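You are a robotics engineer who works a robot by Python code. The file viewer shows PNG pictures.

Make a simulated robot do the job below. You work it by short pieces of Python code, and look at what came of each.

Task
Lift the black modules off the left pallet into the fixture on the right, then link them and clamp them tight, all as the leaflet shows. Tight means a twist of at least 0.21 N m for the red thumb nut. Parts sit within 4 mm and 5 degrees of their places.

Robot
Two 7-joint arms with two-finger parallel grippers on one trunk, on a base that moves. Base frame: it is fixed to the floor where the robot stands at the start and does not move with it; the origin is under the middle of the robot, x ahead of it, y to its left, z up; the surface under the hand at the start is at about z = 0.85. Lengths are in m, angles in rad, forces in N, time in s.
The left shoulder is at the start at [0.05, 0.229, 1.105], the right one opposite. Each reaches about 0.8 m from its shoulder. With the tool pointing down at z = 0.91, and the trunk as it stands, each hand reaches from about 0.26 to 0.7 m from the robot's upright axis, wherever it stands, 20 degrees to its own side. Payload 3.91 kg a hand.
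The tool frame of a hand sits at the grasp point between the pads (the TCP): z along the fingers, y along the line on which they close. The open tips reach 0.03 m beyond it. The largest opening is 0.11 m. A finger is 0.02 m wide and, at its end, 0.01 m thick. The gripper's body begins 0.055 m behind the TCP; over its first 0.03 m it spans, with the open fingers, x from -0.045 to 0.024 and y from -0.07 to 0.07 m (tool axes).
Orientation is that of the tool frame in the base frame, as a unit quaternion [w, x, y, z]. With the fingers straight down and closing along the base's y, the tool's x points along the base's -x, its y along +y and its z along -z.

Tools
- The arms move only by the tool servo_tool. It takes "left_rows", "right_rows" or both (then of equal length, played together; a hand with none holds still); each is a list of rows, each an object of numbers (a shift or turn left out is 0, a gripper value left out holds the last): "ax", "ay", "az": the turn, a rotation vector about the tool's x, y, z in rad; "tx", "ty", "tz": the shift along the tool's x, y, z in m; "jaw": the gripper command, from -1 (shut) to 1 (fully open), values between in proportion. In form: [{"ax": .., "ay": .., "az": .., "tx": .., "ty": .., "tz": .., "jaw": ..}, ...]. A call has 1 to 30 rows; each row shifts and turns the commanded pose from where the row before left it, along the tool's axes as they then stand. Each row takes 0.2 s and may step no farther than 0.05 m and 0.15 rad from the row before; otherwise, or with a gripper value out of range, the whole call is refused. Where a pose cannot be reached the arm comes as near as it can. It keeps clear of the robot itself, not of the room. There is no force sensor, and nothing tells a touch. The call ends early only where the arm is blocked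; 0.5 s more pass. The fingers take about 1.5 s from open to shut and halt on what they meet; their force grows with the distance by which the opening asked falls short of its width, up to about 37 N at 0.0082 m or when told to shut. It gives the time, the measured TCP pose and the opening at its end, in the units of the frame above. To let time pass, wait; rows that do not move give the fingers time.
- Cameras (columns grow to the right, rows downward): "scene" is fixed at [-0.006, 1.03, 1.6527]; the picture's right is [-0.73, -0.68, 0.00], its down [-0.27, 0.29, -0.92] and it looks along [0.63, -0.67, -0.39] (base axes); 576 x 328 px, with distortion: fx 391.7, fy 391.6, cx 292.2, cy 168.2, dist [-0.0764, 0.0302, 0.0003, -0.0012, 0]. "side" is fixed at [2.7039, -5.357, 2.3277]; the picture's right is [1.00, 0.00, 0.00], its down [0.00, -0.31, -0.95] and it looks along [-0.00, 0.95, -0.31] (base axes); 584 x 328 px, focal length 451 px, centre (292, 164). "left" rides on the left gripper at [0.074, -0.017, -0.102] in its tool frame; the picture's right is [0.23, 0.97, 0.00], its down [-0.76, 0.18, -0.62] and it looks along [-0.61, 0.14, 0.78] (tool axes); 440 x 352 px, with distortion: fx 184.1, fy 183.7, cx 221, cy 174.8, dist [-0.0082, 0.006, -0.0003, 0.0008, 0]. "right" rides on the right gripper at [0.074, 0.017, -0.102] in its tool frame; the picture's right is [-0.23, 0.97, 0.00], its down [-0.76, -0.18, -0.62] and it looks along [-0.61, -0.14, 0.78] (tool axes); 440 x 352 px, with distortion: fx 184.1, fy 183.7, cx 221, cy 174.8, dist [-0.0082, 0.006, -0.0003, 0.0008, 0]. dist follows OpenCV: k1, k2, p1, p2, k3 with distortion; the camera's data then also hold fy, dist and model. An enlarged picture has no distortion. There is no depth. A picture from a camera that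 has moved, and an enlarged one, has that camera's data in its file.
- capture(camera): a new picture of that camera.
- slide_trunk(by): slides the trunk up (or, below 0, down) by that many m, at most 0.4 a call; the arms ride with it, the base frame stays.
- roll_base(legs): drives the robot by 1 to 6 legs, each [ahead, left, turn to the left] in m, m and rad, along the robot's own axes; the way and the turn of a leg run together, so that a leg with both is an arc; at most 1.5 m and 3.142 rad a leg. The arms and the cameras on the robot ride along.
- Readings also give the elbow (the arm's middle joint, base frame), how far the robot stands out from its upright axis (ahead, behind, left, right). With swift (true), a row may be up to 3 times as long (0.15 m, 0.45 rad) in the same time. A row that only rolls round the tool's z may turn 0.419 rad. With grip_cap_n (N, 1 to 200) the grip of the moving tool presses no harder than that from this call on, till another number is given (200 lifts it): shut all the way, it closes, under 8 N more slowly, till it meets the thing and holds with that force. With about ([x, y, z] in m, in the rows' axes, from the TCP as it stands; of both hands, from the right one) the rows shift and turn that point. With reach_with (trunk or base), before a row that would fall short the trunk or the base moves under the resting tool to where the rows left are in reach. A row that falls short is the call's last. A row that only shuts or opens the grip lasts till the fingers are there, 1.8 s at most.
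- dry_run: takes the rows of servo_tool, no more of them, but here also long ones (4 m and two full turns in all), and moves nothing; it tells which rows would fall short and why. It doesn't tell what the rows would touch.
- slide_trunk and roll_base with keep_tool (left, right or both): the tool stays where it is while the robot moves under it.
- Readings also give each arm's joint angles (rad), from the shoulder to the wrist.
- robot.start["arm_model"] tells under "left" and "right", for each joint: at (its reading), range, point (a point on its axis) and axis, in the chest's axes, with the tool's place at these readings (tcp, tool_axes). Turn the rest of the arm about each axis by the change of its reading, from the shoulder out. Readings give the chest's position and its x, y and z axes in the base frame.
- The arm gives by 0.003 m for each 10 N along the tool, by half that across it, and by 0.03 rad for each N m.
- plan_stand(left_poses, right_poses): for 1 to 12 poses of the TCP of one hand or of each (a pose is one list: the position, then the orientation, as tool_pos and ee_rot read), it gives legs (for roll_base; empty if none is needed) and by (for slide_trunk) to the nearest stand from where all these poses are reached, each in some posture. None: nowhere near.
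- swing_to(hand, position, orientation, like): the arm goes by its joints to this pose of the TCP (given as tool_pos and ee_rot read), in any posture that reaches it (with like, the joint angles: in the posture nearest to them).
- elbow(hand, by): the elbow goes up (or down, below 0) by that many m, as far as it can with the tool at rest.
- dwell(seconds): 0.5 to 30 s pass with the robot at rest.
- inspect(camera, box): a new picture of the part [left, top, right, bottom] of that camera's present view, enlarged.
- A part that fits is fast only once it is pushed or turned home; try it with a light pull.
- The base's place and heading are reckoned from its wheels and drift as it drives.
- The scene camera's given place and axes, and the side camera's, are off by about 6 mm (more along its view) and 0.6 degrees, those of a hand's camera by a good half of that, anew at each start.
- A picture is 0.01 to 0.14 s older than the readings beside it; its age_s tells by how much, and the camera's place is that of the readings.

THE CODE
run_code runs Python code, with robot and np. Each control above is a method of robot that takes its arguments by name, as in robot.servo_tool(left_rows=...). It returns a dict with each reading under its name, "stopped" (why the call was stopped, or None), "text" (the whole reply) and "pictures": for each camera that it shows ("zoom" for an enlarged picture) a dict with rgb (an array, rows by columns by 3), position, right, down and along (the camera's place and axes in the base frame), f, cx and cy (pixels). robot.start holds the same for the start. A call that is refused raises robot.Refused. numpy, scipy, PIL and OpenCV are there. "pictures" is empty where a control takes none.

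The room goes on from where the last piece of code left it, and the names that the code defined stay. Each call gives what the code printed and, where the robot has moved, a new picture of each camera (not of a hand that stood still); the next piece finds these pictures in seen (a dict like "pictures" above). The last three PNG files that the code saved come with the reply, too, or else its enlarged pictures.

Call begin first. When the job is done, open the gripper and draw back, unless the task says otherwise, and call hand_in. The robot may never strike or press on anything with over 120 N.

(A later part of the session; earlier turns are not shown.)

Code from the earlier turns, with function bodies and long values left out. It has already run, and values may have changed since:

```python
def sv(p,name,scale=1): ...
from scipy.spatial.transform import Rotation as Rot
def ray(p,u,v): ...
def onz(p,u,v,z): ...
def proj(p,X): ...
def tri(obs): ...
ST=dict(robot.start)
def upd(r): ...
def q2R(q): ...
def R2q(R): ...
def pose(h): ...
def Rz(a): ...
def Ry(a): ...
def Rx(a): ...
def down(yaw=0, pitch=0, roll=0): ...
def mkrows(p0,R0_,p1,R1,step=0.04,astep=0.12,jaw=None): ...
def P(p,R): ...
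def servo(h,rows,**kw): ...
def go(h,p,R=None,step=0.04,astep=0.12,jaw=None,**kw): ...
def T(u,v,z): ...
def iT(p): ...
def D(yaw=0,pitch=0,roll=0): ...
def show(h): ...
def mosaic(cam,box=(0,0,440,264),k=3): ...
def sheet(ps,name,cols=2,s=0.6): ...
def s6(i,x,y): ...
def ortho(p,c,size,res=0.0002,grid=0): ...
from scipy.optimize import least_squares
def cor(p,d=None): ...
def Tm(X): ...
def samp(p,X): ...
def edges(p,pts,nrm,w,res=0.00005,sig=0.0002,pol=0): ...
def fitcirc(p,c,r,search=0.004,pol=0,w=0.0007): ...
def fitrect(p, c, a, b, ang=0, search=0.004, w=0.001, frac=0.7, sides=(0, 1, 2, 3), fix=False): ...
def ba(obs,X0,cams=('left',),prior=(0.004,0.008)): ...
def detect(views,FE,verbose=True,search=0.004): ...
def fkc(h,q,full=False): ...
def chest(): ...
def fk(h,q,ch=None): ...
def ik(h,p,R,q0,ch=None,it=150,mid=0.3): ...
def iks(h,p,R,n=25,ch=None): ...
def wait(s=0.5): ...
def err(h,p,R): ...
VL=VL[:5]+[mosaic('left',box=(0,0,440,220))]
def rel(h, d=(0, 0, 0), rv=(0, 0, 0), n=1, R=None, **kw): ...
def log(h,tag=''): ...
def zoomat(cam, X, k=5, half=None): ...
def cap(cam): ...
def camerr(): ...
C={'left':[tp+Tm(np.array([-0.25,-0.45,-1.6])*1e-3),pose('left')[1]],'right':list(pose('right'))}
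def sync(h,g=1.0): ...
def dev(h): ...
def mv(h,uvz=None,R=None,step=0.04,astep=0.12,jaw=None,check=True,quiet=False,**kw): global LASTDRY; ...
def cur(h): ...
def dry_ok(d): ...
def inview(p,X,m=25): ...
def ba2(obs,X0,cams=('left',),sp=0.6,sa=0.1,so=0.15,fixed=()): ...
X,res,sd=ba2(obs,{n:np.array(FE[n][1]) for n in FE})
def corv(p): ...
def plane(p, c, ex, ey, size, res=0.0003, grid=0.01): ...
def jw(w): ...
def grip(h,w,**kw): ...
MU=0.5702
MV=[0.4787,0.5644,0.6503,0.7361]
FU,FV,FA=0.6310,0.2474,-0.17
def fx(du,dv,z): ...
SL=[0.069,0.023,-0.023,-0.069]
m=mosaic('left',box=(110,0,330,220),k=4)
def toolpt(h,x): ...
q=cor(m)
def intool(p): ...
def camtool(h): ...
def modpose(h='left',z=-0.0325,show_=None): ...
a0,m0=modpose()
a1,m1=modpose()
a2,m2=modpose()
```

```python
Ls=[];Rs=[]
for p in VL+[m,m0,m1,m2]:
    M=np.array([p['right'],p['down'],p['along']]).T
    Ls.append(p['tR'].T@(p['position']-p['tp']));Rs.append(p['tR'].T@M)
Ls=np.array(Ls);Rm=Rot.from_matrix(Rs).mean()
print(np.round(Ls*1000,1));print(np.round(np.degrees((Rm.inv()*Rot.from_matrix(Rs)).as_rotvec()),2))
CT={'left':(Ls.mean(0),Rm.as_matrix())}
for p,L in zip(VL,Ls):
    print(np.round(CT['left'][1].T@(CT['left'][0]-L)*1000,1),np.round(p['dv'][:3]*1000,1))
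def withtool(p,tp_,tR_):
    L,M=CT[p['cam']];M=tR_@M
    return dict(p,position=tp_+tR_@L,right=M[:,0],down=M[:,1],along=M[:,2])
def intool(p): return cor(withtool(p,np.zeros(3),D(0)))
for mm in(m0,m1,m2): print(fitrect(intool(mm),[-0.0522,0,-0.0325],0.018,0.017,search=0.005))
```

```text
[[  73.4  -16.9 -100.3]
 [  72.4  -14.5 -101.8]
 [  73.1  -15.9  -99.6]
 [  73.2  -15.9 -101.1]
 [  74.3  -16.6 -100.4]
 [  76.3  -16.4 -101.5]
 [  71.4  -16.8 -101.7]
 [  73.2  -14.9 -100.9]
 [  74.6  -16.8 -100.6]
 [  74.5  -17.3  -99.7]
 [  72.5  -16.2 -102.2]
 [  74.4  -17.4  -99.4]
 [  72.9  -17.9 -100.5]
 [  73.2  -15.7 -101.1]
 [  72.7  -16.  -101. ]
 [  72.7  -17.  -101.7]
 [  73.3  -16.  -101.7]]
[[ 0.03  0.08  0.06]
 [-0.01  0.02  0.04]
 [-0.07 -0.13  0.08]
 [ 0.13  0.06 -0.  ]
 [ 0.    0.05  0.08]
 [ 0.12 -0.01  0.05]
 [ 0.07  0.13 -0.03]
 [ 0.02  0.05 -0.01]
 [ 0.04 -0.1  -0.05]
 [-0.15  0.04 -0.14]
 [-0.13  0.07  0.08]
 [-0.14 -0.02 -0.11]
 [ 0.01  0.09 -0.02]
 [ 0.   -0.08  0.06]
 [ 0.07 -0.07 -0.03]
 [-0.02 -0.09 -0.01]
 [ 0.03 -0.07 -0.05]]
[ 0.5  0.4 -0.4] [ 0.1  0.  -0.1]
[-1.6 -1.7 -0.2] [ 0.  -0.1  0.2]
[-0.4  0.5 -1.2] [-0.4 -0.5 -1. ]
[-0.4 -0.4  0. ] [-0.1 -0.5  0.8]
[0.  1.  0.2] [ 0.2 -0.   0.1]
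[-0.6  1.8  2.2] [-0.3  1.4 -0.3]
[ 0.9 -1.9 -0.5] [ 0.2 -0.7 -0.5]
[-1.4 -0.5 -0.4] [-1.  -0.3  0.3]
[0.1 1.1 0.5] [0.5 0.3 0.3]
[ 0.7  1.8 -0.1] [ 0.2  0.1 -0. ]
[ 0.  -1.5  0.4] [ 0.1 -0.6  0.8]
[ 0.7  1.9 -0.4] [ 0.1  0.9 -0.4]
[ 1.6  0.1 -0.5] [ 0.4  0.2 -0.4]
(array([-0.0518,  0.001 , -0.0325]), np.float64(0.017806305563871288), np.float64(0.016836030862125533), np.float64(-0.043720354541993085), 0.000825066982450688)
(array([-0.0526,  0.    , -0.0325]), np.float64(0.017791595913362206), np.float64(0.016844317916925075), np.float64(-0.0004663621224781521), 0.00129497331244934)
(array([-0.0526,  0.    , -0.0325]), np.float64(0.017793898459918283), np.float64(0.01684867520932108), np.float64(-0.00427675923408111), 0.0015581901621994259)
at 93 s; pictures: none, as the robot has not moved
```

```python
KN={n:('c',fx(*d,0.8637),0.0019) for n,d in dict(FL=(-0.0877,0.13165),BL=(0.0877,0.13165),FR=(-0.0877,-0.13165),BR=(0.0877,-0.13165)).items()}
for n in KN: print(n,(KN[n][1]-X[n])*1000)
KN['nut']=('c',X['nut'],0.0044)
def locate(h,feats,k=5,sa=0.07,sp=1.5,verbose=True,name='a.png'):
    b=cap(h);ob=[];tiles=[]
    for n,f in feats.items():
        if not inview(cor(b),f[1],m=6): continue
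        z=zoomat(h,f[1],k,b);q=cor(z)
        if f[0]=='c':
            c,r,e=fitcirc(q,f[1],f[2],search=0.003,pol=1 if f[2]<0.0025 else 0);ok=e<0.12 and abs(r-f[2])<0.00035
        else:
            c,a,bb,ang,e=fitrect(q,f[1],0.018,0.017,search=0.003);ok=e<0.1 and abs(a-0.018)<0.0005 and abs(bb-0.017)<0.0005
        if ok: ob.append((n,z,proj(q,Tm(c))[0],np.array(f[1])))
    p0,R0_=fromcam(b)
    def f(x):
        r=[];Rr=Rot.from_rotvec(np.radians(x[3:])).as_matrix()@R0_
        for n,z,uv,Xk in ob:
            q=cor(withtool(z,p0+x[:3]/1000,Rr));Xw=Tm(Xk)
            r+=list((proj(q,Xw)[0]-uv)/q['f']*np.linalg.norm(Xw-q['position'])*1000/0.15)
        return np.r_[r,x[:3]/sp,x[3:]/sa]
    s=least_squares(f,np.zeros(6));x=s.x
    p=p0+x[:3]/1000;R=Rot.from_rotvec(np.radians(x[3:])).as_matrix()@R0_
    if verbose: print('locate',[o[0] for o in ob],'true-cmd mm',np.round(iT(p-C[h][0])*1000,1),'deg',np.round(np.degrees(iT(Rot.from_matrix(R@C[h][1].T).as_rotvec())),2),'| camdata-cmd',np.round(iT(p0-C[h][0])*1000,1),'read-cmd',np.round(dev(h)[0],1),'chi',round(float(np.abs(s.fun[:-6]).max()) if ob else 0,1))
    return p,R
def fromcam(b):
    L,M=CT[b['cam']];Mc=np.array([b['right'],b['down'],b['along']]).T;R=Rot.from_matrix(Mc@M.T).as_matrix()
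    return b['position']-R@L,R
mv('left',(MU,MV[0],1.08),step=0.01)
mv('left',(MU,MV[0],1.178),step=0.025)
s=fx(0.0004,SL[0],0)
mv('left',(s[0],s[1],1.178),D(FA),step=0.025)
mv('left',(s[0],s[1],1.08),step=0.02);wait()
p,R=locate('left',KN)
a2,m2=modpose()
sv(mosaic('left',box=(60,0,380,220),k=3),'a.png')
```

```text
FL [ 0.135   0.0209 -0.0622]
BL [ 0.1084 -0.0397 -0.0999]
FR [ 0.1324 -0.0255  0.3238]
BR [0.1206 0.0288 0.305 ]
left cmd [0.5702 0.4787 1.08  ] dev mm [-0.8  0.1  1.2] deg [ 0.24 -0.09  0.19] w 0.0138 q [ 2.17  1.04 -2.09  1.9   1.84 -1.48  0.78]
left cmd [0.5702 0.4787 1.178 ] dev mm [-0.3  0.6 -0.7] deg [0.23 0.02 0.07] w 0.0138 q [ 2.31  0.98 -2.    1.78  1.99 -1.69  0.74]
left cmd [0.6316 0.3164 1.178 ] dev mm [-0.8  2.1 -0.3] deg [0.23 0.02 0.36] w 0.0138 q [ 2.18  0.48 -1.93  1.48  2.1  -1.57  0.91]
left cmd [0.6316 0.3164 1.08  ] dev mm [ 1.  -0.2 -0.5] deg [0.23 0.02 0.36] w 0.0138 q [ 2.03  0.5  -2.    1.6   1.97 -1.38  0.97]
locate ['FL'] true-cmd mm [ 0.3 -1.2  0.9] deg [0.28 0.   0.26] | camdata-cmd [ 0.4 -1.3  0.9] read-cmd [ 1.2 -0.2 -0.4] chi 0.0
near plate in tool [-52.6  -0.  -32.5] half 17.8 16.84 ang -0.01 res 0.0 | by size [-52.3   0.1 -33.9]
at 100 s; pictures: scene, left, side, a.png
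```

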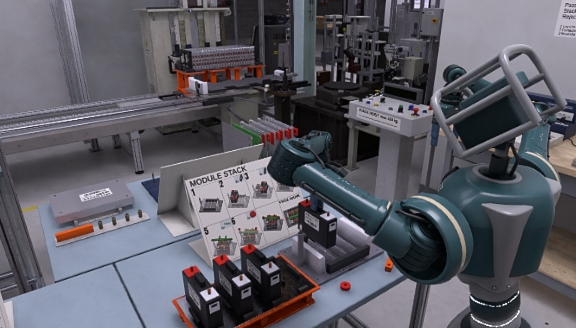

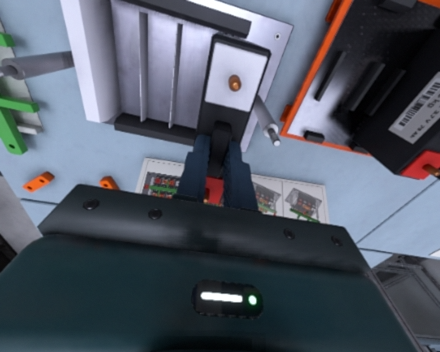

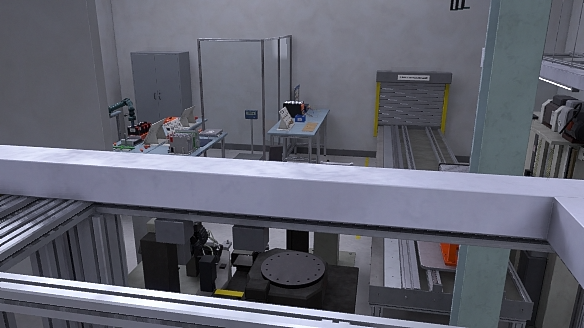

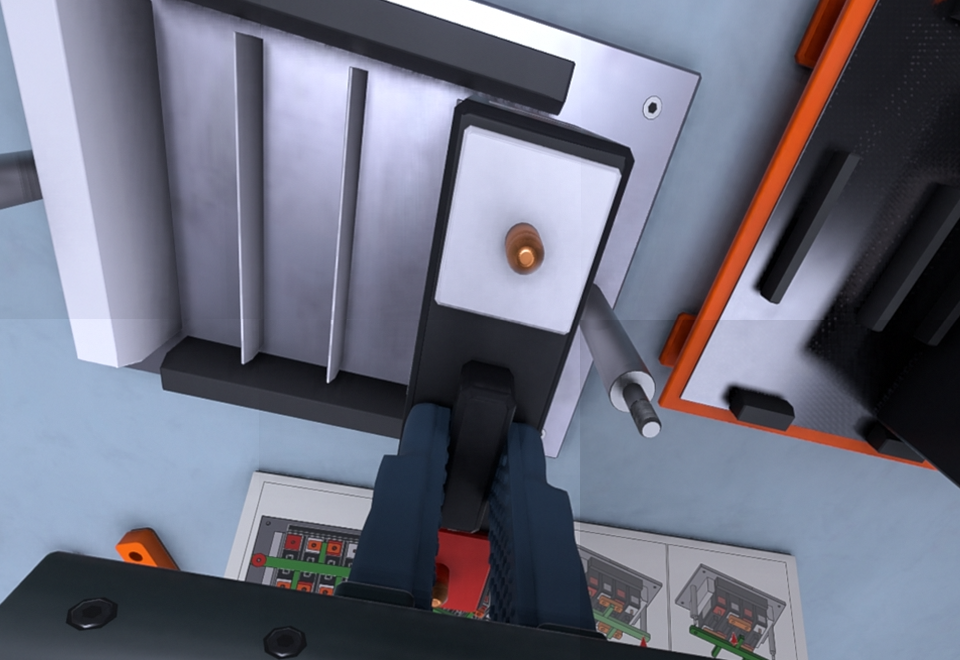

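```python
def tilt(R,rv): return Rot.from_rotvec(Tm(np.radians(rv))).as_matrix()@R
C['left'][1]=tilt(C['left'][1],[0.22,0,0.2])
mv('left',(s[0],s[1]+0.0006,1.04),D(FA),step=0.01)
p,R=locate('left',KN)
mv('left',(s[0],s[1]+0.0006,1.02),step=0.005)
mv('left',(s[0],s[1]+0.0006,1.004),step=0.004);wait()
p,R=locate('left',KN);a2,m2=modpose()
r=robot.inspect(camera='scene',box=[275,190,375,280]); sv(r['pictures']['zoom'],'a.png',2)
```

```text
left cmd [0.6316 0.317  1.04  ] dev mm [-1.9 -1.3 -1.6] deg [-0.11 -0.01  0.02] w 0.0138 q [ 1.97  0.5  -2.05  1.62  1.92 -1.29  0.98]
locate ['FL'] true-cmd mm [ 0.3  0.  -0.8] deg [-0.12  0.07  0.02] | camdata-cmd [ 0.2 -0.2 -0.8] read-cmd [-1.9 -1.3 -1.6] chi 0.0
left cmd [0.6316 0.317  1.02  ] dev mm [ 0.1 -0.3 -0. ] deg [-0.  -0.  -0.1] w 0.0138 q [ 1.93  0.49 -2.06  1.62  1.89 -1.26  0.99]
left cmd [0.6316 0.317  1.004 ] dev mm [ 0.1 -0.8 -1.4] deg [-0.  -0.  -0.1] w 0.0138 q [ 1.91  0.48 -2.08  1.62  1.87 -1.22  1.  ]
locate ['FL'] true-cmd mm [-0.  -0.2 -1.4] deg [ 0.02  0.09 -0.14] | camdata-cmd [-0.2 -0.8 -1.6] read-cmd [ 0.1 -0.8 -0.9] chi 0.0
near plate in tool [-52.6  -0.  -32.5] half 17.8 16.84 ang 0.05 res 0.0 | by size [-52.3   0.1 -33.9]
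at 104 s; pictures: scene, left, side, a.png
```

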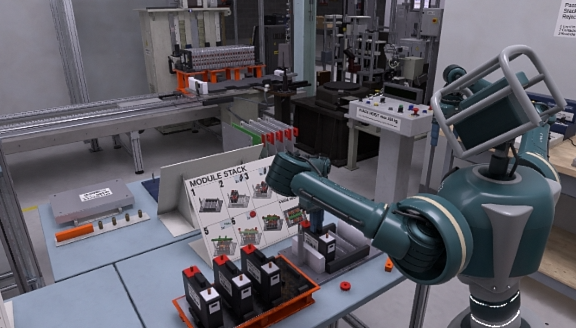

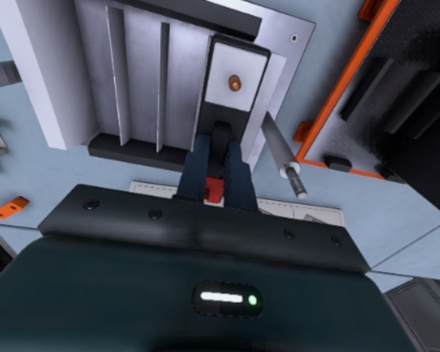

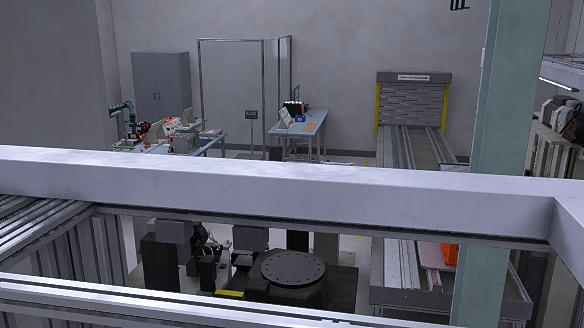

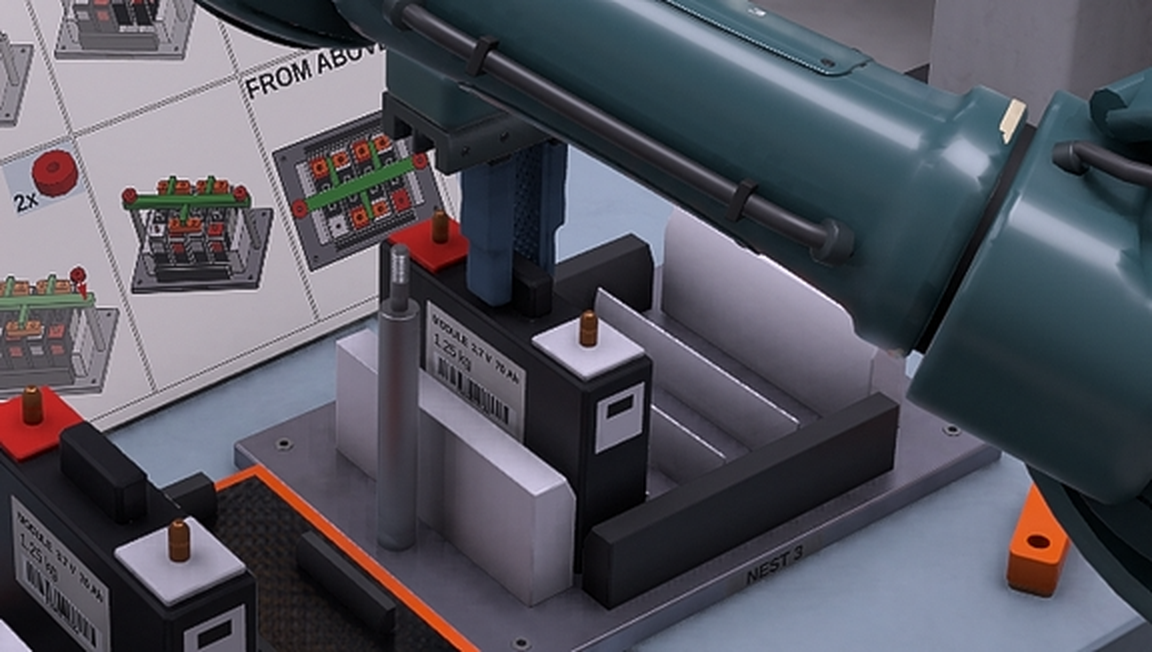

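```python
print(iT(ST['left_elbow']))
for z in (1.001,0.999,0.997,0.995):
    mv('left',(s[0],s[1]+0.0003,z),quiet=True);p,R=locate('left',KN);print(z,iT(p))
a2,m2=modpose();sv(m2,'a.png',0.5)
```

```text
[0.4632 0.5462 1.2894]
locate ['FL'] true-cmd mm [-0.5  0.6 -0.9] deg [-0.16 -0.05  0.  ] | camdata-cmd [-1.1  0.6 -0.9] read-cmd [ 0.7 -0.1 -0.6] chi 0.0
1.001 [0.6311 0.3173 1.0001]
locate ['FL'] true-cmd mm [-0.4  0.2 -0.9] deg [ 0.06 -0.06 -0.01] | camdata-cmd [-0.8  0.4 -0.8] read-cmd [-0.6 -0.3  0.1] chi 0.0
0.999 [0.6312 0.3169 0.9981]
locate ['FL'] true-cmd mm [-0.4 -0.6 -0.2] deg [ 0.03  0.01 -0.2 ] | camdata-cmd [-1.8 -1.2 -0.3] read-cmd [-0.9 -0.8  1.3] chi 0.1
0.997 [0.6312 0.3161 0.9968]
locate ['FL'] true-cmd mm [-0.3 -1.1  1.9] deg [ 0.11 -0.18 -0.14] | camdata-cmd [-0.2 -1.3  1.9] read-cmd [-0.6 -1.2  2.8] chi 0.0
0.995 [0.6313 0.3156 0.9969]
near plate in tool [-52.6  -0.  -32.5] half 17.8 16.84 ang 0.06 res 0.0 | by size [-52.3   0.1 -33.9]
at 106 s; pictures: scene, left, side, a.png
```

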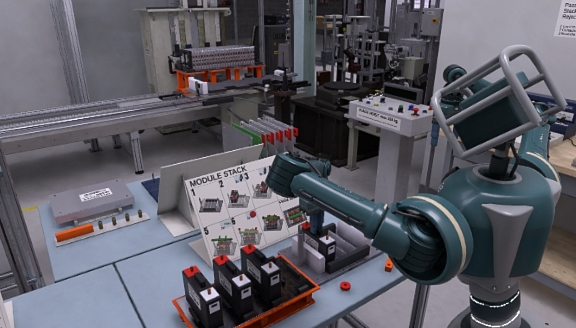

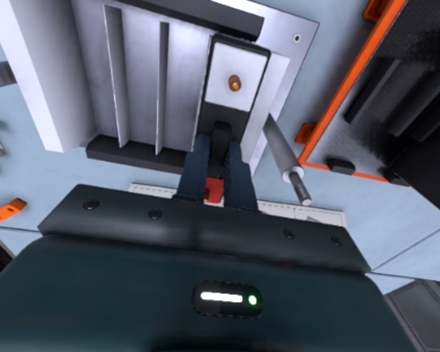

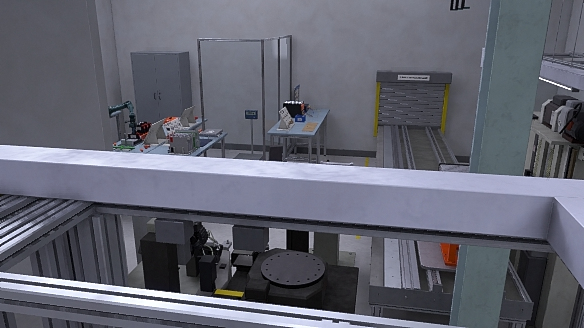

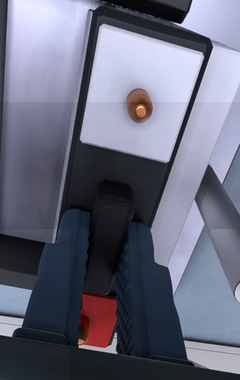

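```python
mv('left',(s[0],s[1]+0.0003,0.9965),quiet=True)
grip('left',0.036);wait()
mv('left',(s[0],s[1],1.10),step=0.025)
mv('left',(0.60,s[1],1.10));wait()
v=mosaic('left',box=(110,0,330,220));q=cor(v)
for du in(-0.0522,0.0522): print(fitrect(q,fx(du,SL[0],0.9635),0.018,0.017),fx(du,SL[0],0.9635))
def pickmod(i):
    mv('left',(MU,MV[i],1.10),D(0),jaw=jw(0.04))
    mv('left',(MU,MV[i],1.062),step=0.02)
    a,_=modpose(z=1.0075-1.062)
    c=a[0]-[-0.0522,0,0]
    assert abs(c[0])<0.004 and abs(c[1])<0.004,c
    mv('left',(MU+c[0],MV[i]+c[1],1.0395),step=0.012)
    grip('left',0);wait()
    assert 0.011<ST['left_grip_width']<0.016
    mv('left',cur('left')+[0,0,0.015],step=0.005)
    a,mm=modpose();sv(mm,'a.png',0.6)
    mv('left',cur('left')+[0,0,0.025],step=0.0125)
    return a
a=pickmod(1)
```

```text
left width 0.036
left cmd [0.6316 0.3164 1.1   ] dev mm [ 0.2 -1.2  0.7] deg [ 0.01 -0.11 -0.21] w 0.036 q [ 2.07  0.5  -2.    1.58  2.   -1.41  0.95]
left cmd [0.6    0.3164 1.1   ] dev mm [-1.5 -1.8 -0.1] deg [-0.08 -0.35 -0.21] w 0.036 q [ 2.11  0.55 -2.    1.73  2.   -1.38  1.03]
(array([0.5776, 0.3159, 0.9635]), np.float64(0.017974512117820432), np.float64(0.016997116248868144), np.float64(-0.19196117034321225), 0.003884604416807573) [0.579  0.3166 0.9635]
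(array([0.681 , 0.3154, 0.9635]), np.float64(0.017884695591500754), np.float64(0.017124363851601695), np.float64(-0.32667111858825026), 0.048304370172153076) [0.6834 0.3162 0.9635]
left cmd [0.5702 0.5644 1.1   ] dev mm [0.8 0.4 2.1] deg [-0.22 -0.13 -0.38] w 0.0399 q [ 2.23  1.2  -2.11  1.78  1.81 -1.6   0.52]
left cmd [0.5702 0.5644 1.062 ] dev mm [ 0.9  1.1 -1.5] deg [ 0.01 -0.11 -0.38] w 0.0399 q [ 2.14  1.22 -2.12  1.8   1.75 -1.52  0.52]
near plate in tool [-53.3  -1.5 -54.5] half 18.03 17.05 ang 0.44 res 0.0 | by size [-53.3  -1.5 -54.1]
left cmd [0.5691 0.5629 1.0395] dev mm [-0.2  1.8  0.7] deg [ 0.01 -0.11 -0.38] w 0.0399 q [ 2.1   1.22 -2.13  1.82  1.72 -1.47  0.54]
left width 0.0137
left cmd [0.5691 0.5629 1.0545] dev mm [ 3.1  1.8 -1.4] deg [-0.   -0.   -0.38] w 0.0137 q [ 2.11  1.22 -2.11  1.82  1.74 -1.51  0.54]
near plate in tool [-51.1  -0.1 -32.5] half 17.92 16.95 ang 0.19 res 0.0 | by size [-51.  -0. -33.]
left cmd [0.5691 0.5629 1.0795] dev mm [ 1.5  1.6 -0.1] deg [-0.   -0.   -0.38] w 0.0137 q [ 2.15  1.22 -2.07  1.8   1.77 -1.57  0.53]
at 117 s; pictures: scene, left, side, a.png
```

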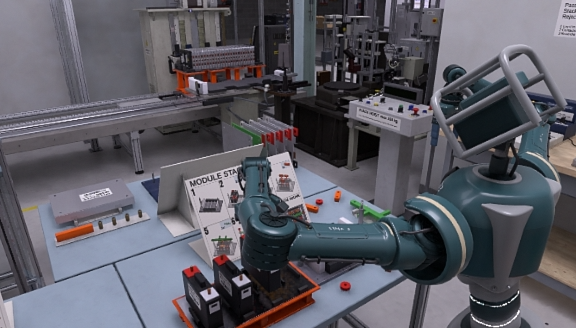

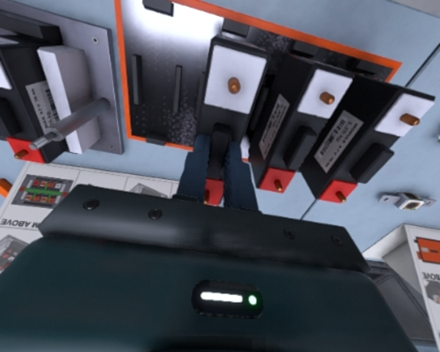

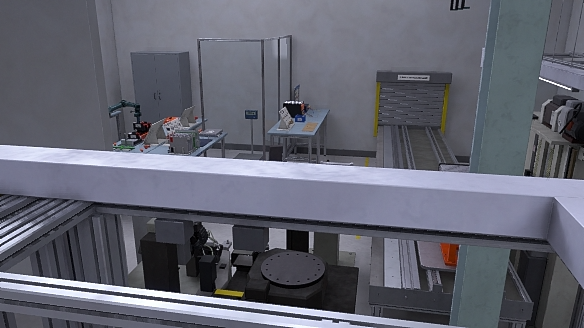

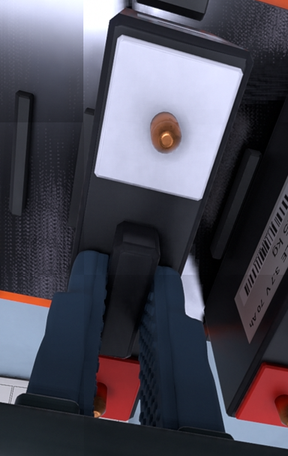

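```python
C['left'][1]=tilt(C['left'][1],[0,0,-0.2])
def carry(a,slot,flip):
    off=a[0]-[-0.0522,0,0];off[2]=0
    c=cur('left');mv('left',(c[0],c[1],1.178),D(0),step=0.025)
    yaw=FA-a[3]-(180 if flip else 0)
    s=fx(0,SL[slot],0)-Rz(yaw)@off
    if flip:
        mv('left',(0.59,0.46,1.178),D(-90),step=0.025,astep=0.1)
    mv('left',(s[0],s[1],1.178),D(yaw),step=0.025,astep=0.1)
    mv('left',(s[0],s[1],1.125),step=0.02);wait()
    p,R=locate('left',KN);a2,mm=modpose()
    return s,yaw
s,yaw=carry(a,1,True)
sv(mosaic('left',box=(60,0,380,220),k=3),'a.png')
```

```text
left cmd [0.5691 0.5629 1.178 ] dev mm [ 1.7  0.3 -2.9] deg [-0.02  0.23  0.07] w 0.0137 q [ 2.29  1.14 -1.97  1.68  1.88 -1.79  0.52]
left cmd [0.59  0.46  1.178] dev mm [1.3 1.5 0.6] deg [-0.48 -0.04  0.1 ] w 0.0137 q [ 2.15  0.92 -1.82  1.7   1.94 -1.74 -0.8 ]
left cmd [0.6322 0.2703 1.178 ] dev mm [ 0.  -0.6  0.1] deg [-0.09 -0.24  0.09] w 0.0137 q [ 1.98  0.39 -1.65  1.41  1.93 -1.71 -2.11]
left cmd [0.6322 0.2703 1.125 ] dev mm [-2.8 -1.1  0.5] deg [-0.09 -0.24  0.21] w 0.0137 q [ 1.9   0.42 -1.68  1.5   1.87 -1.61 -2.07]
locate ['FL', 'BR', 'nut'] true-cmd mm [-0.4  0.1  1.1] deg [-0.1  -0.23  0.16] | camdata-cmd [-0.8  0.4  1.1] read-cmd [-2.7 -1.1  0.8] chi 0.5
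near plate in tool [-51.3  -0.1 -32.5] half 17.67 16.96 ang 0.17 res 0.0 | by size [-51.1   0.1 -34. ]
at 129 s; pictures: scene, left, side, a.png
```

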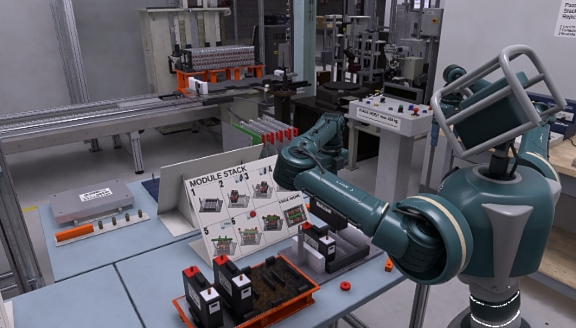

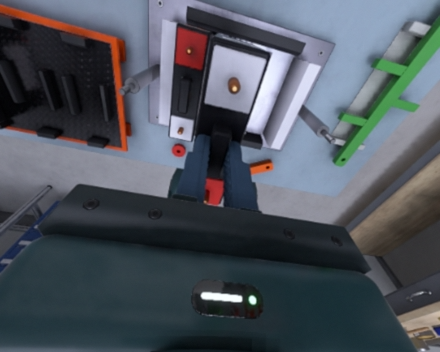

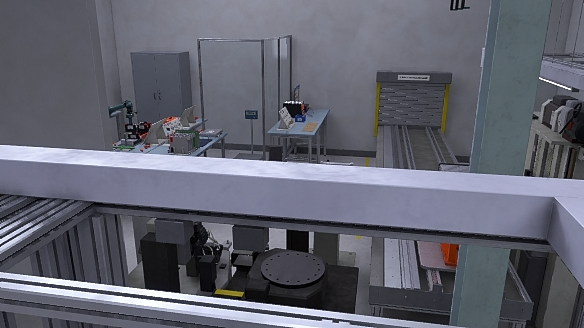

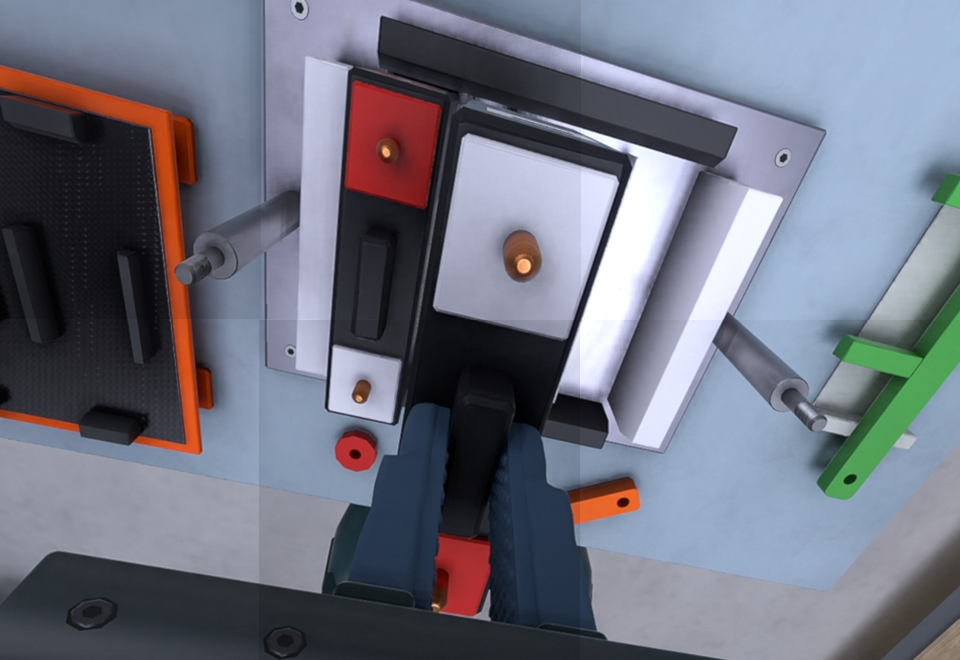

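```python
def lower(s,yaw,z1=1.04):
    s=s.copy()
    mv('left',(s[0],s[1],z1),D(yaw),step=0.0125)
    p,R=locate('left',KN)
    e=iT(p+R@[0,0,0.1])-iT(C['left'][0]+C['left'][1]@[0,0,0.1]);print('bottom error',np.round(e*1000,1))
    assert np.abs(e[:2]).max()<0.003
    s[:2]-=0.7*e[:2]
    for z,st in((1.02,0.005),(1.003,0.004)):
        mv('left',(s[0],s[1],z),step=st,quiet=True)
        p,R=locate('left',KN)
        assert iT(p)[2]-z<0.003,'caught'
    for z in(0.999,0.9955):
        mv('left',(s[0],s[1],z),step=0.002,quiet=True);p,R=locate('left',KN);print(z,iT(p))
    a2,mm=modpose();sv(mm,'a.png',0.5)
lower(s,yaw)
```

```text
left cmd [0.6322 0.2703 1.04  ] dev mm [-0.2 -1.2  0.3] deg [-0.09 -0.24  0.21] w 0.0137 q [ 1.78  0.43 -1.76  1.55  1.76 -1.46 -2.05]
locate ['BR', 'nut'] true-cmd mm [1.5 0.2 0.7] deg [-0.04 -0.23  0.17] | camdata-cmd [1.7 0.7 1.5] read-cmd [-0.2 -1.2  0.3] chi 0.2
bottom error [1.9 0.2 0.7]
locate ['BR'] true-cmd mm [ 0.3 -0.2  0.2] deg [-0.03 -0.17  0.14] | camdata-cmd [-0.   0.6 -0.3] read-cmd [-1.3 -0.6 -0.7] chi 0.0
locate ['BR'] true-cmd mm [0.7 0.1 1.3] deg [-0.01 -0.25  0.13] | camdata-cmd [0.3 1.5 0.4] read-cmd [ 0.8 -0.9  0.7] chi 0.1
locate ['BR'] true-cmd mm [1.5 0.6 0.4] deg [-0.04  0.02  0.16] | camdata-cmd [1.8 0.4 0.5] read-cmd [0.8 1.1 0.7] chi 0.0
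0.999 [0.6324 0.2708 0.9994]
locate ['BR'] true-cmd mm [ 1.2 -0.1  0.8] deg [-0.06 -0.13  0.15] | camdata-cmd [ 0.5 -0.4  1. ] read-cmd [ 0.7 -1.1  1.7] chi 0.0
0.9955 [0.632  0.2701 0.9963]
near plate in tool [-51.4  -0.  -32.5] half 17.67 16.95 ang 0.15 res 0.0 | by size [-51.1   0.1 -34. ]
at 135 s; pictures: scene, left, side, a.png
```

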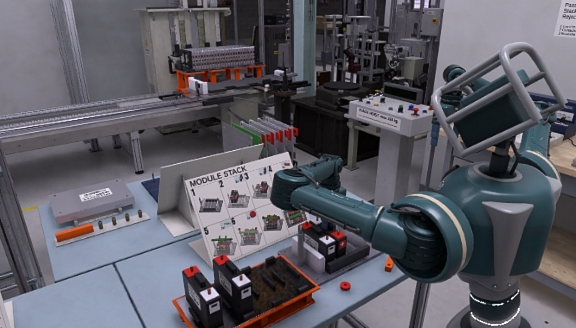

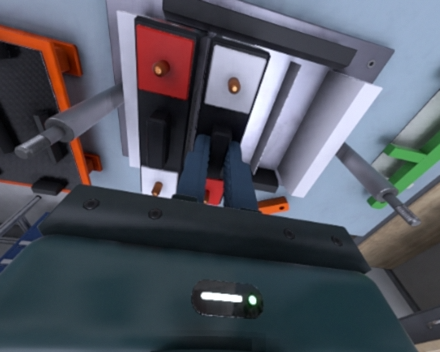

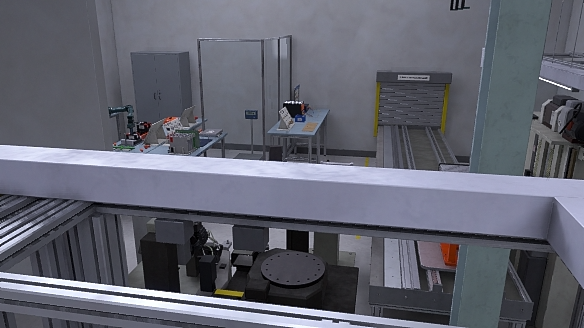

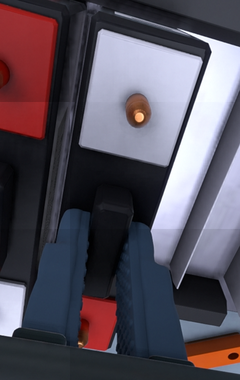

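```python
def release_mod(flip):
    grip('left',0.030);wait()
    c=cur('left');mv('left',(c[0],c[1],1.02),step=0.012,quiet=True);mv('left',(c[0],c[1],1.11),step=0.03)
    if flip: mv('left',(0.60,0.38,1.11),D(-90))
release_mod(True)
a=pickmod(2)
s,yaw=carry(a,2,False)
```

```text
left width 0.0298
left cmd [0.6308 0.2702 1.11  ] dev mm [-0.  -1.9  3.2] deg [-0.11 -0.01  0.21] w 0.0298 q [ 1.84  0.42 -1.67  1.52  1.82 -1.6  -2.06]
left cmd [0.6  0.38 1.11] dev mm [-1.1  0.6 -0.3] deg [ 0.07  0.09 -0.31] w 0.0298 q [ 1.97  0.76 -1.8   1.76  1.86 -1.57 -0.61]
left cmd [0.5702 0.6503 1.1   ] dev mm [-1.   1.7 -0.6] deg [-0.35  0.08 -0.27] w 0.0399 q [ 2.07  1.32 -1.91  1.6   1.7  -1.71  0.26]
left cmd [0.5702 0.6503 1.062 ] dev mm [-1.4  0.1 -0.4] deg [-0.34 -0.03  0.07] w 0.0399 q [ 2.05  1.34 -1.99  1.63  1.68 -1.61  0.27]
near plate in tool [-51.    0.3 -54.5] half 17.97 17.0 ang -0.02 res 0.0 | by size [-51.    0.4 -54.7]
left cmd [0.5714 0.6506 1.0395] dev mm [ 0.2  0.5 -0.6] deg [-0.34 -0.03  0.07] w 0.0399 q [ 2.    1.34 -2.    1.64  1.67 -1.55  0.27]
left width 0.0137
left cmd [0.5714 0.6506 1.0545] dev mm [-0.1  1.  -0.7] deg [-0.35  0.08  0.07] w 0.0137 q [ 2.02  1.34 -1.98  1.63  1.68 -1.59  0.27]
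near plate in tool [-52.7   0.2 -32.5] half 17.98 17.0 ang -0.02 res 0.0 | by size [-52.7   0.2 -32.6]
left cmd [0.5714 0.6506 1.0795] dev mm [ 0.  -0.4 -1. ] deg [-0.35  0.08  0.07] w 0.0137 q [ 2.05  1.33 -1.94  1.62  1.69 -1.66  0.27]
left cmd [0.5714 0.6506 1.178 ] dev mm [-0.7 -0.5 -0.8] deg [-0.34 -0.03  0.07] w 0.0137 q [ 2.17  1.25 -1.83  1.51  1.74 -1.89  0.26]
left cmd [0.6314 0.2242 1.178 ] dev mm [-0.6 -1.9  0.7] deg [-0.36  0.2  -0.36] w 0.0137 q [ 2.05  0.25 -1.75  1.33  2.04 -1.63  1.04]
left cmd [0.6314 0.2242 1.125 ] dev mm [ 1.5 -2.6 -1.2] deg [-0.25  0.21 -0.36] w 0.0137 q [ 1.98  0.27 -1.8   1.4   1.98 -1.52  1.07]
locate ['FL', 'BR'] true-cmd mm [-0.6 -2.3 -0.2] deg [-0.19  0.2  -0.37] | camdata-cmd [-0.9 -2.7  0.5] read-cmd [-0.5 -2.   0.4] chi 0.1
near plate in tool [-52.7   0.1 -32.5] half 17.97 17.0 ang 0.01 res 0.0 | by size [-52.6   0.1 -32.6]
at 158 s; pictures: scene, left, side, a.png
```

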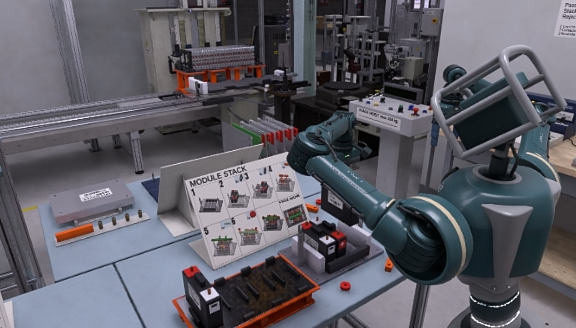

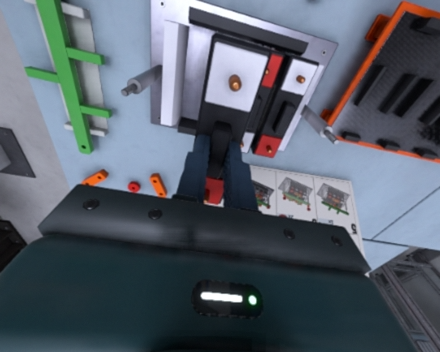

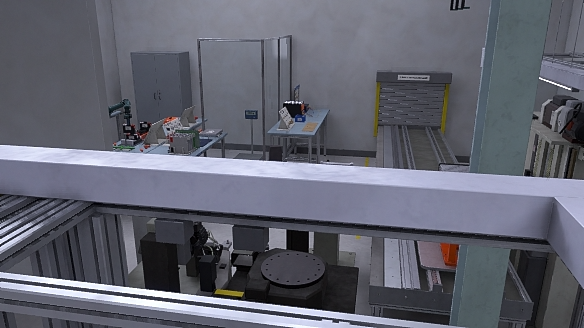

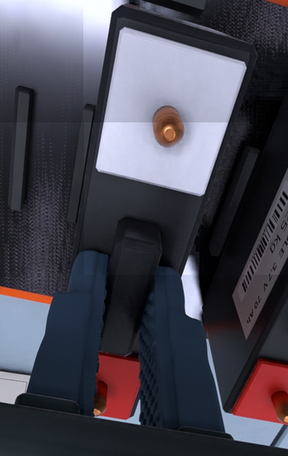

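```python
def addmarks(slots,p,R,h='left'):
    b=cap(h)
    for k in slots:
        for du,nm in((-0.0522,'f'),(0.0522,'b')):
            X0=fx(du,SL[k],0.9635)
            if not inview(cor(b),X0,m=10): continue
            q=cor(withtool(zoomat(h,X0,4,b),p,R));c,a_,b_,ang,e=fitrect(q,X0,0.018,0.017,search=0.003)
            ok=e<0.1 and abs(a_-0.018)<0.0004 and abs(b_-0.017)<0.0004
            print(nm,k+1,np.round((c-X0)*1000,1),round(a_*1000,2),round(b_*1000,2),round(ang,2),ok)
            if ok: KN['%s%d'%(nm,k+1)]=('r',c)
p,R=locate('left',KN);addmarks([0],p,R)
C['left'][1]=tilt(C['left'][1],[-0.2,0.1,-0.25]);C['left'][0]+=Tm([-0.0003,-0.0015,0])
lower(s,yaw)
```

```text
locate ['FL', 'BR'] true-cmd mm [-0.6 -2.3 -0.2] deg [-0.19  0.2  -0.37] | camdata-cmd [-0.9 -2.7  0.5] read-cmd [-0.5 -2.   0.4] chi 0.1
f 1 [-0.3 -0.4  0. ] 18.0 16.99 -0.37 True
b 1 [ 0.2 -0.4  0. ] 17.81 17.27 -0.27 True
left cmd [0.6314 0.2242 1.04  ] dev mm [ 0.5  1.4 -0. ] deg [ 0.12 -0.1  -0.  ] w 0.0137 q [ 1.86  0.28 -1.89  1.48  1.87 -1.37  1.12]
locate ['FL', 'f1'] true-cmd mm [-0.1  1.8  0. ] deg [ 0.01 -0.1   0.05] | camdata-cmd [-1.1  1.6 -1. ] read-cmd [ 0.5  1.4 -0. ] chi 0.6
bottom error [0.1 1.9 0. ]
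locate ['FL', 'f1'] true-cmd mm [0.6 0.3 0.8] deg [-0.02  0.    0.02] | camdata-cmd [-0.7 -0.7  1.1] read-cmd [ 0.3 -0.5  1.4] chi 0.4
locate ['FL', 'f1'] true-cmd mm [0.  0.9 0.1] deg [ 0.04 -0.06  0.12] | camdata-cmd [-0.6  0.8  0.5] read-cmd [-0.6  0.7  1.4] chi 0.1
locate ['FL', 'f1'] true-cmd mm [0.4 1.4 1.5] deg [ 0.01 -0.12  0.04] | camdata-cmd [0.2 0.9 1.1] read-cmd [-0.1  1.2  1.1] chi 0.5
0.999 [0.6318 0.2244 1.0005]
locate ['FL', 'f1'] true-cmd mm [0.1 1.7 1.4] deg [ 0.   -0.06  0.06] | camdata-cmd [-2.2  1.4  1.3] read-cmd [0.6 1.4 1.8] chi 0.1
0.9955 [0.6315 0.2247 0.9969]
near plate in tool [-52.7   0.1 -32.5] half 17.97 17.0 ang 0.06 res 0.0 | by size [-52.6   0.1 -32.6]
at 165 s; pictures: scene, left, side, a.png
```

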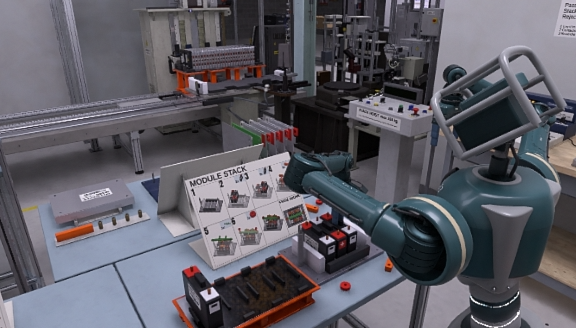

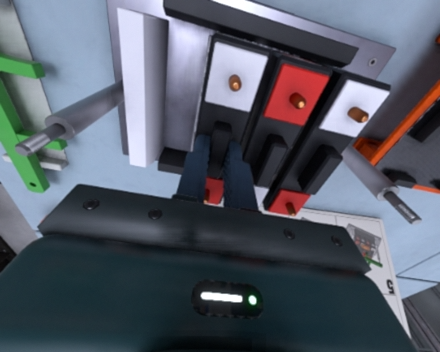

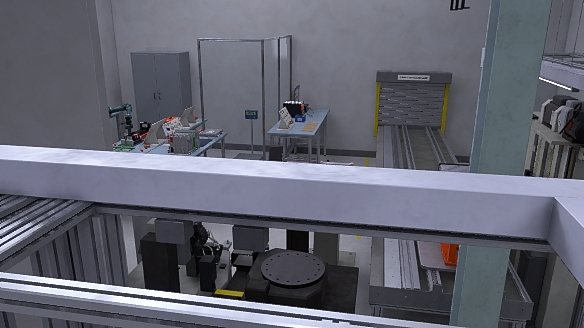

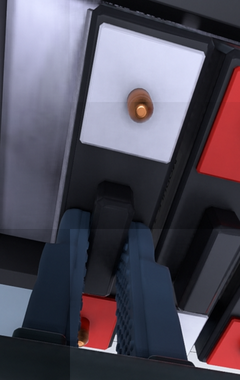

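```python
C['left'][0]+=Tm([0.0003,0.0013,0])
release_mod(False)
a=pickmod(3)
mv('left',(MU,0.60,1.12),step=0.025)
s,yaw=carry(a,3,True)
```

```text
left width 0.0298
left cmd [0.6317 0.2242 1.11  ] dev mm [1.  0.4 2.1] deg [ 0.01 -0.11 -0.12] w 0.0298 q [ 1.97  0.27 -1.83  1.42  1.97 -1.49  1.08]
left cmd [0.5702 0.7361 1.1   ] dev mm [-0.4 -0.9 -1.3] deg [ 0.01 -0.11 -0.27] w 0.0397 q [ 2.13  1.34 -2.    1.35  1.67 -1.71 -0.01]
left cmd [0.5702 0.7361 1.062 ] dev mm [0.  0.8 1.1] deg [ 0.01 -0.11 -0.27] w 0.0397 q [ 2.06  1.36 -2.02  1.37  1.66 -1.62 -0.01]
near plate in tool [-51.4  -0.7 -54.5] half 17.89 16.93 ang 0.18 res 0.0 | by size [-51.3  -0.6 -55.3]
left cmd [0.571  0.7354 1.0395] dev mm [ 0.4  0.4 -0.3] deg [ 0.01 -0.11 -0.27] w 0.0397 q [ 2.01  1.36 -2.02  1.38  1.66 -1.56 -0.01]
left width 0.0139
left cmd [0.571  0.7354 1.0545] dev mm [1.1 0.  1.6] deg [-0.23 -0.02 -0.15] w 0.0139 q [ 2.03  1.36 -2.    1.38  1.66 -1.61  0.  ]
near plate in tool [-51.8   0.1 -32.5] half 18.05 17.08 ang 0.1 res 0.0 | by size [-51.9   0.  -32. ]
left cmd [0.571  0.7354 1.0795] dev mm [-1.5  0.1  0.2] deg [-0.11 -0.01 -0.27] w 0.0139 q [ 2.06  1.36 -1.96  1.37  1.66 -1.68  0.  ]
left cmd [0.5702 0.6    1.12  ] dev mm [-0.2  3.7  3.8] deg [-0.11 -0.01 -0.15] w 0.0139 q [ 2.13  1.26 -1.92  1.7   1.76 -1.74  0.42]
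left cmd [0.5702 0.6    1.178 ] dev mm [-2.   1.1  3.1] deg [-0.11 -0.01 -0.27] w 0.0139 q [ 2.24  1.2  -1.9   1.62  1.82 -1.86  0.41]
left cmd [0.59  0.46  1.178] dev mm [-2.1 -0.1  0.6] deg [-0.01  0.16  0.26] w 0.0139 q [ 2.09  0.93 -1.74  1.72  1.91 -1.78 -0.78]
left cmd [0.6311 0.1785 1.178 ] dev mm [-0.4  0.7  2. ] deg [-0.   -0.    0.11] w 0.0139 q [ 1.93  0.13 -1.57  1.22  1.89 -1.74 -2.03]
left cmd [0.6311 0.1785 1.125 ] dev mm [-2.4  4.   1.7] deg [0.11 0.01 0.23] w 0.0139 q [ 1.86  0.16 -1.62  1.31  1.84 -1.64 -1.99]
locate ['FR', 'BR', 'f1', 'b1'] true-cmd mm [0.8 3.  1.4] deg [ 0.41 -0.02  0.07] | camdata-cmd [-0.4  3.5  2.2] read-cmd [-2.1  3.9  1.8] chi 7.1
near plate in tool [-52.1   0.1 -32.5] half 17.79 17.07 ang 0.11 res 0.0 | by size [-52.    0.1 -33. ]
at 189 s; pictures: scene, left, side, a.png
```

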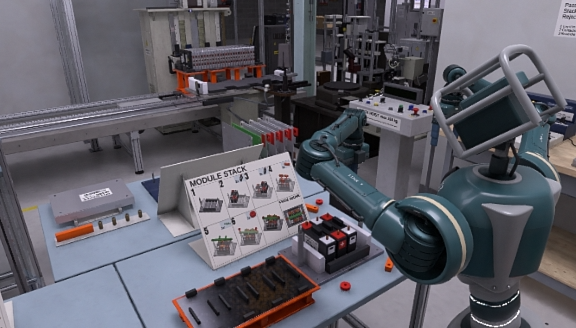

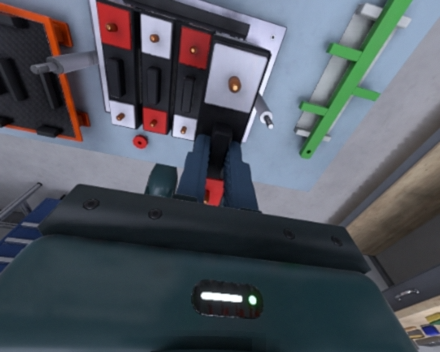

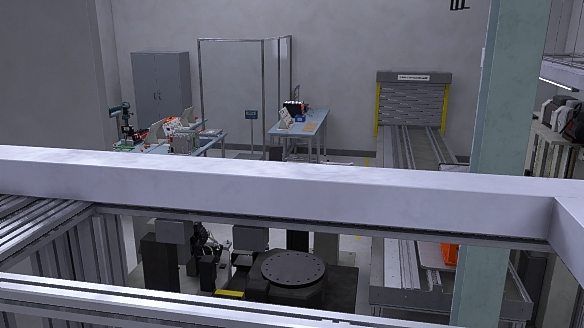

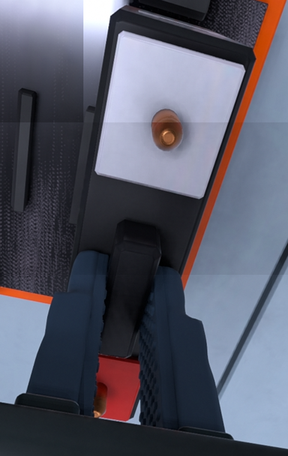

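```python
FRk=KN.pop('FR')
p,R=locate('left',KN)
s[1]-=0.002
mv('left',(s[0],s[1],1.105),step=0.01);p,R=locate('left',KN)
mv('left',(s[0],s[1],1.07),step=0.01);p,R=locate('left',KN);print(iT(p),fx(0,SL[3],0),iT(chest()[0]))
sv(mosaic('left',box=(60,0,380,220),k=3),'a.png')
```

```text
locate ['BR', 'f1', 'b1'] true-cmd mm [1.3 3.2 2. ] deg [0.35 0.17 0.04] | camdata-cmd [-0.4  3.5  2.2] read-cmd [-2.1  3.9  1.8] chi 5.1
left cmd [0.6311 0.1765 1.105 ] dev mm [-0.2  0.2  0.6] deg [0.11 0.01 0.11] w 0.0139 q [ 1.82  0.16 -1.63  1.32  1.81 -1.61 -1.98]
locate ['BR', 'f1', 'b1'] true-cmd mm [1.3 1.2 0.6] deg [0.39 0.21 0.  ] | camdata-cmd [-0.   2.3  1.3] read-cmd [-0.2  0.2  0.6] chi 4.8
left cmd [0.6311 0.1765 1.07  ] dev mm [-2.6 -1.8  0.7] deg [-0.   -0.    0.11] w 0.0139 q [ 1.77  0.16 -1.67  1.35  1.78 -1.55 -1.96]
locate ['BR', 'f1'] true-cmd mm [-0.2 -0.5  1.1] deg [ 0.19 -0.1   0.14] | camdata-cmd [-1.3  0.4  1.1] read-cmd [-2.6 -1.8  0.7] chi 0.1
[0.631  0.176  1.0711] [0.6308 0.1784 0.    ] [0.1439 0.1871 1.2048]
at 191 s; pictures: scene, left, side, a.png
```

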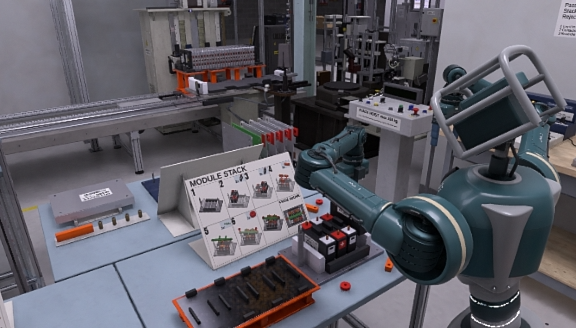

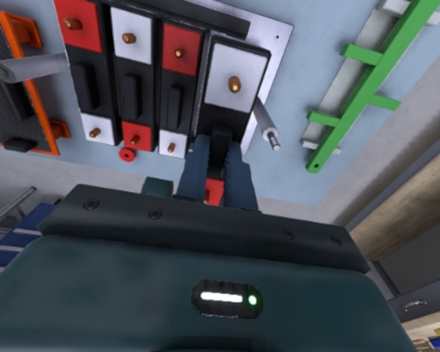

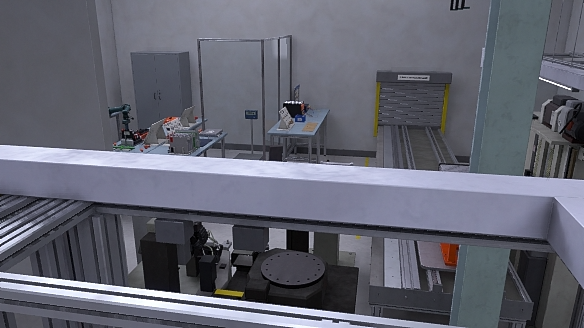

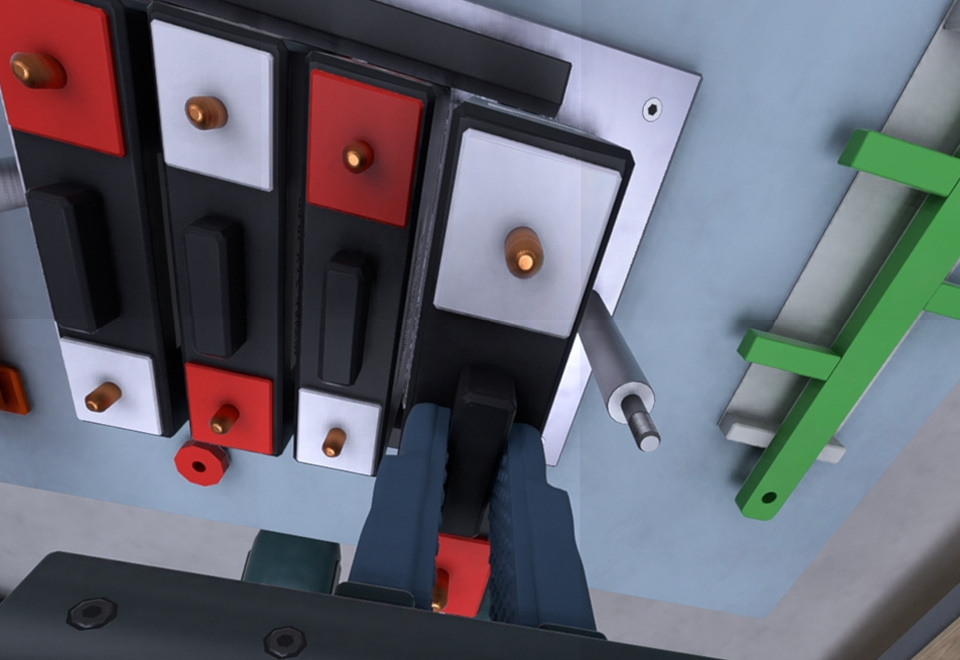

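```python
KN.pop('b1')
s[1]+=0.0018
mv('left',(s[0],s[1],1.066),step=0.002);p,R=locate('left',KN);print(iT(p))
lower(s,yaw)
```

```text
left cmd [0.6311 0.1783 1.066 ] dev mm [-1.2 -0.7  0.1] deg [0.11 0.01 0.11] w 0.0139 q [ 1.77  0.16 -1.68  1.36  1.78 -1.54 -1.97]
locate ['BR', 'f1'] true-cmd mm [0.3 1.2 0.8] deg [0.08 0.08 0.23] | camdata-cmd [1.1 1.6 0.8] read-cmd [-1.2 -0.7  0.1] chi 0.3
[0.6314 0.1795 1.0668]
left cmd [0.6311 0.1783 1.04  ] dev mm [ 0.4 -0.3  0.2] deg [-0.   -0.    0.23] w 0.0139 q [ 1.72  0.16 -1.7   1.36  1.74 -1.5  -1.96]
locate ['BR', 'f1'] true-cmd mm [ 2.1 -0.   0.2] deg [0.15 0.01 0.17] | camdata-cmd [ 2.5 -0.5  0.7] read-cmd [ 0.4 -0.3  0.2] chi 0.5
bottom error [2.1 0.3 0.2]
locate ['BR', 'f1'] true-cmd mm [-0.3  1.3  0.5] deg [ 0.11 -0.19  0.16] | camdata-cmd [-1.3  0.8 -0.4] read-cmd [-0.9  0.4  1.1] chi 0.1
locate ['BR', 'f1'] true-cmd mm [1.4 1.1 1.4] deg [0.12 0.02 0.14] | camdata-cmd [0.  1.7 1. ] read-cmd [-0.2  1.   0.4] chi 0.1
locate ['BR', 'f1'] true-cmd mm [1.3 1.5 0.5] deg [-0.02 -0.05  0.07] | camdata-cmd [1.1 1.5 0.7] read-cmd [0.6 0.  1. ] chi 0.1
0.999 [0.631  0.1796 0.9995]
locate ['BR', 'f1'] true-cmd mm [1.2 1.2 0.5] deg [ 0.09 -0.12  0.08] | camdata-cmd [0.7 1.2 0.8] read-cmd [0.2 0.7 0.5] chi 0.6
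0.9955 [0.6309 0.1793 0.996 ]
near plate in tool [-52.1   0.1 -32.5] half 17.77 17.06 ang 0.03 res 0.0 | by size [-52.    0.2 -33.2]
at 198 s; pictures: scene, left, side, a.png
```

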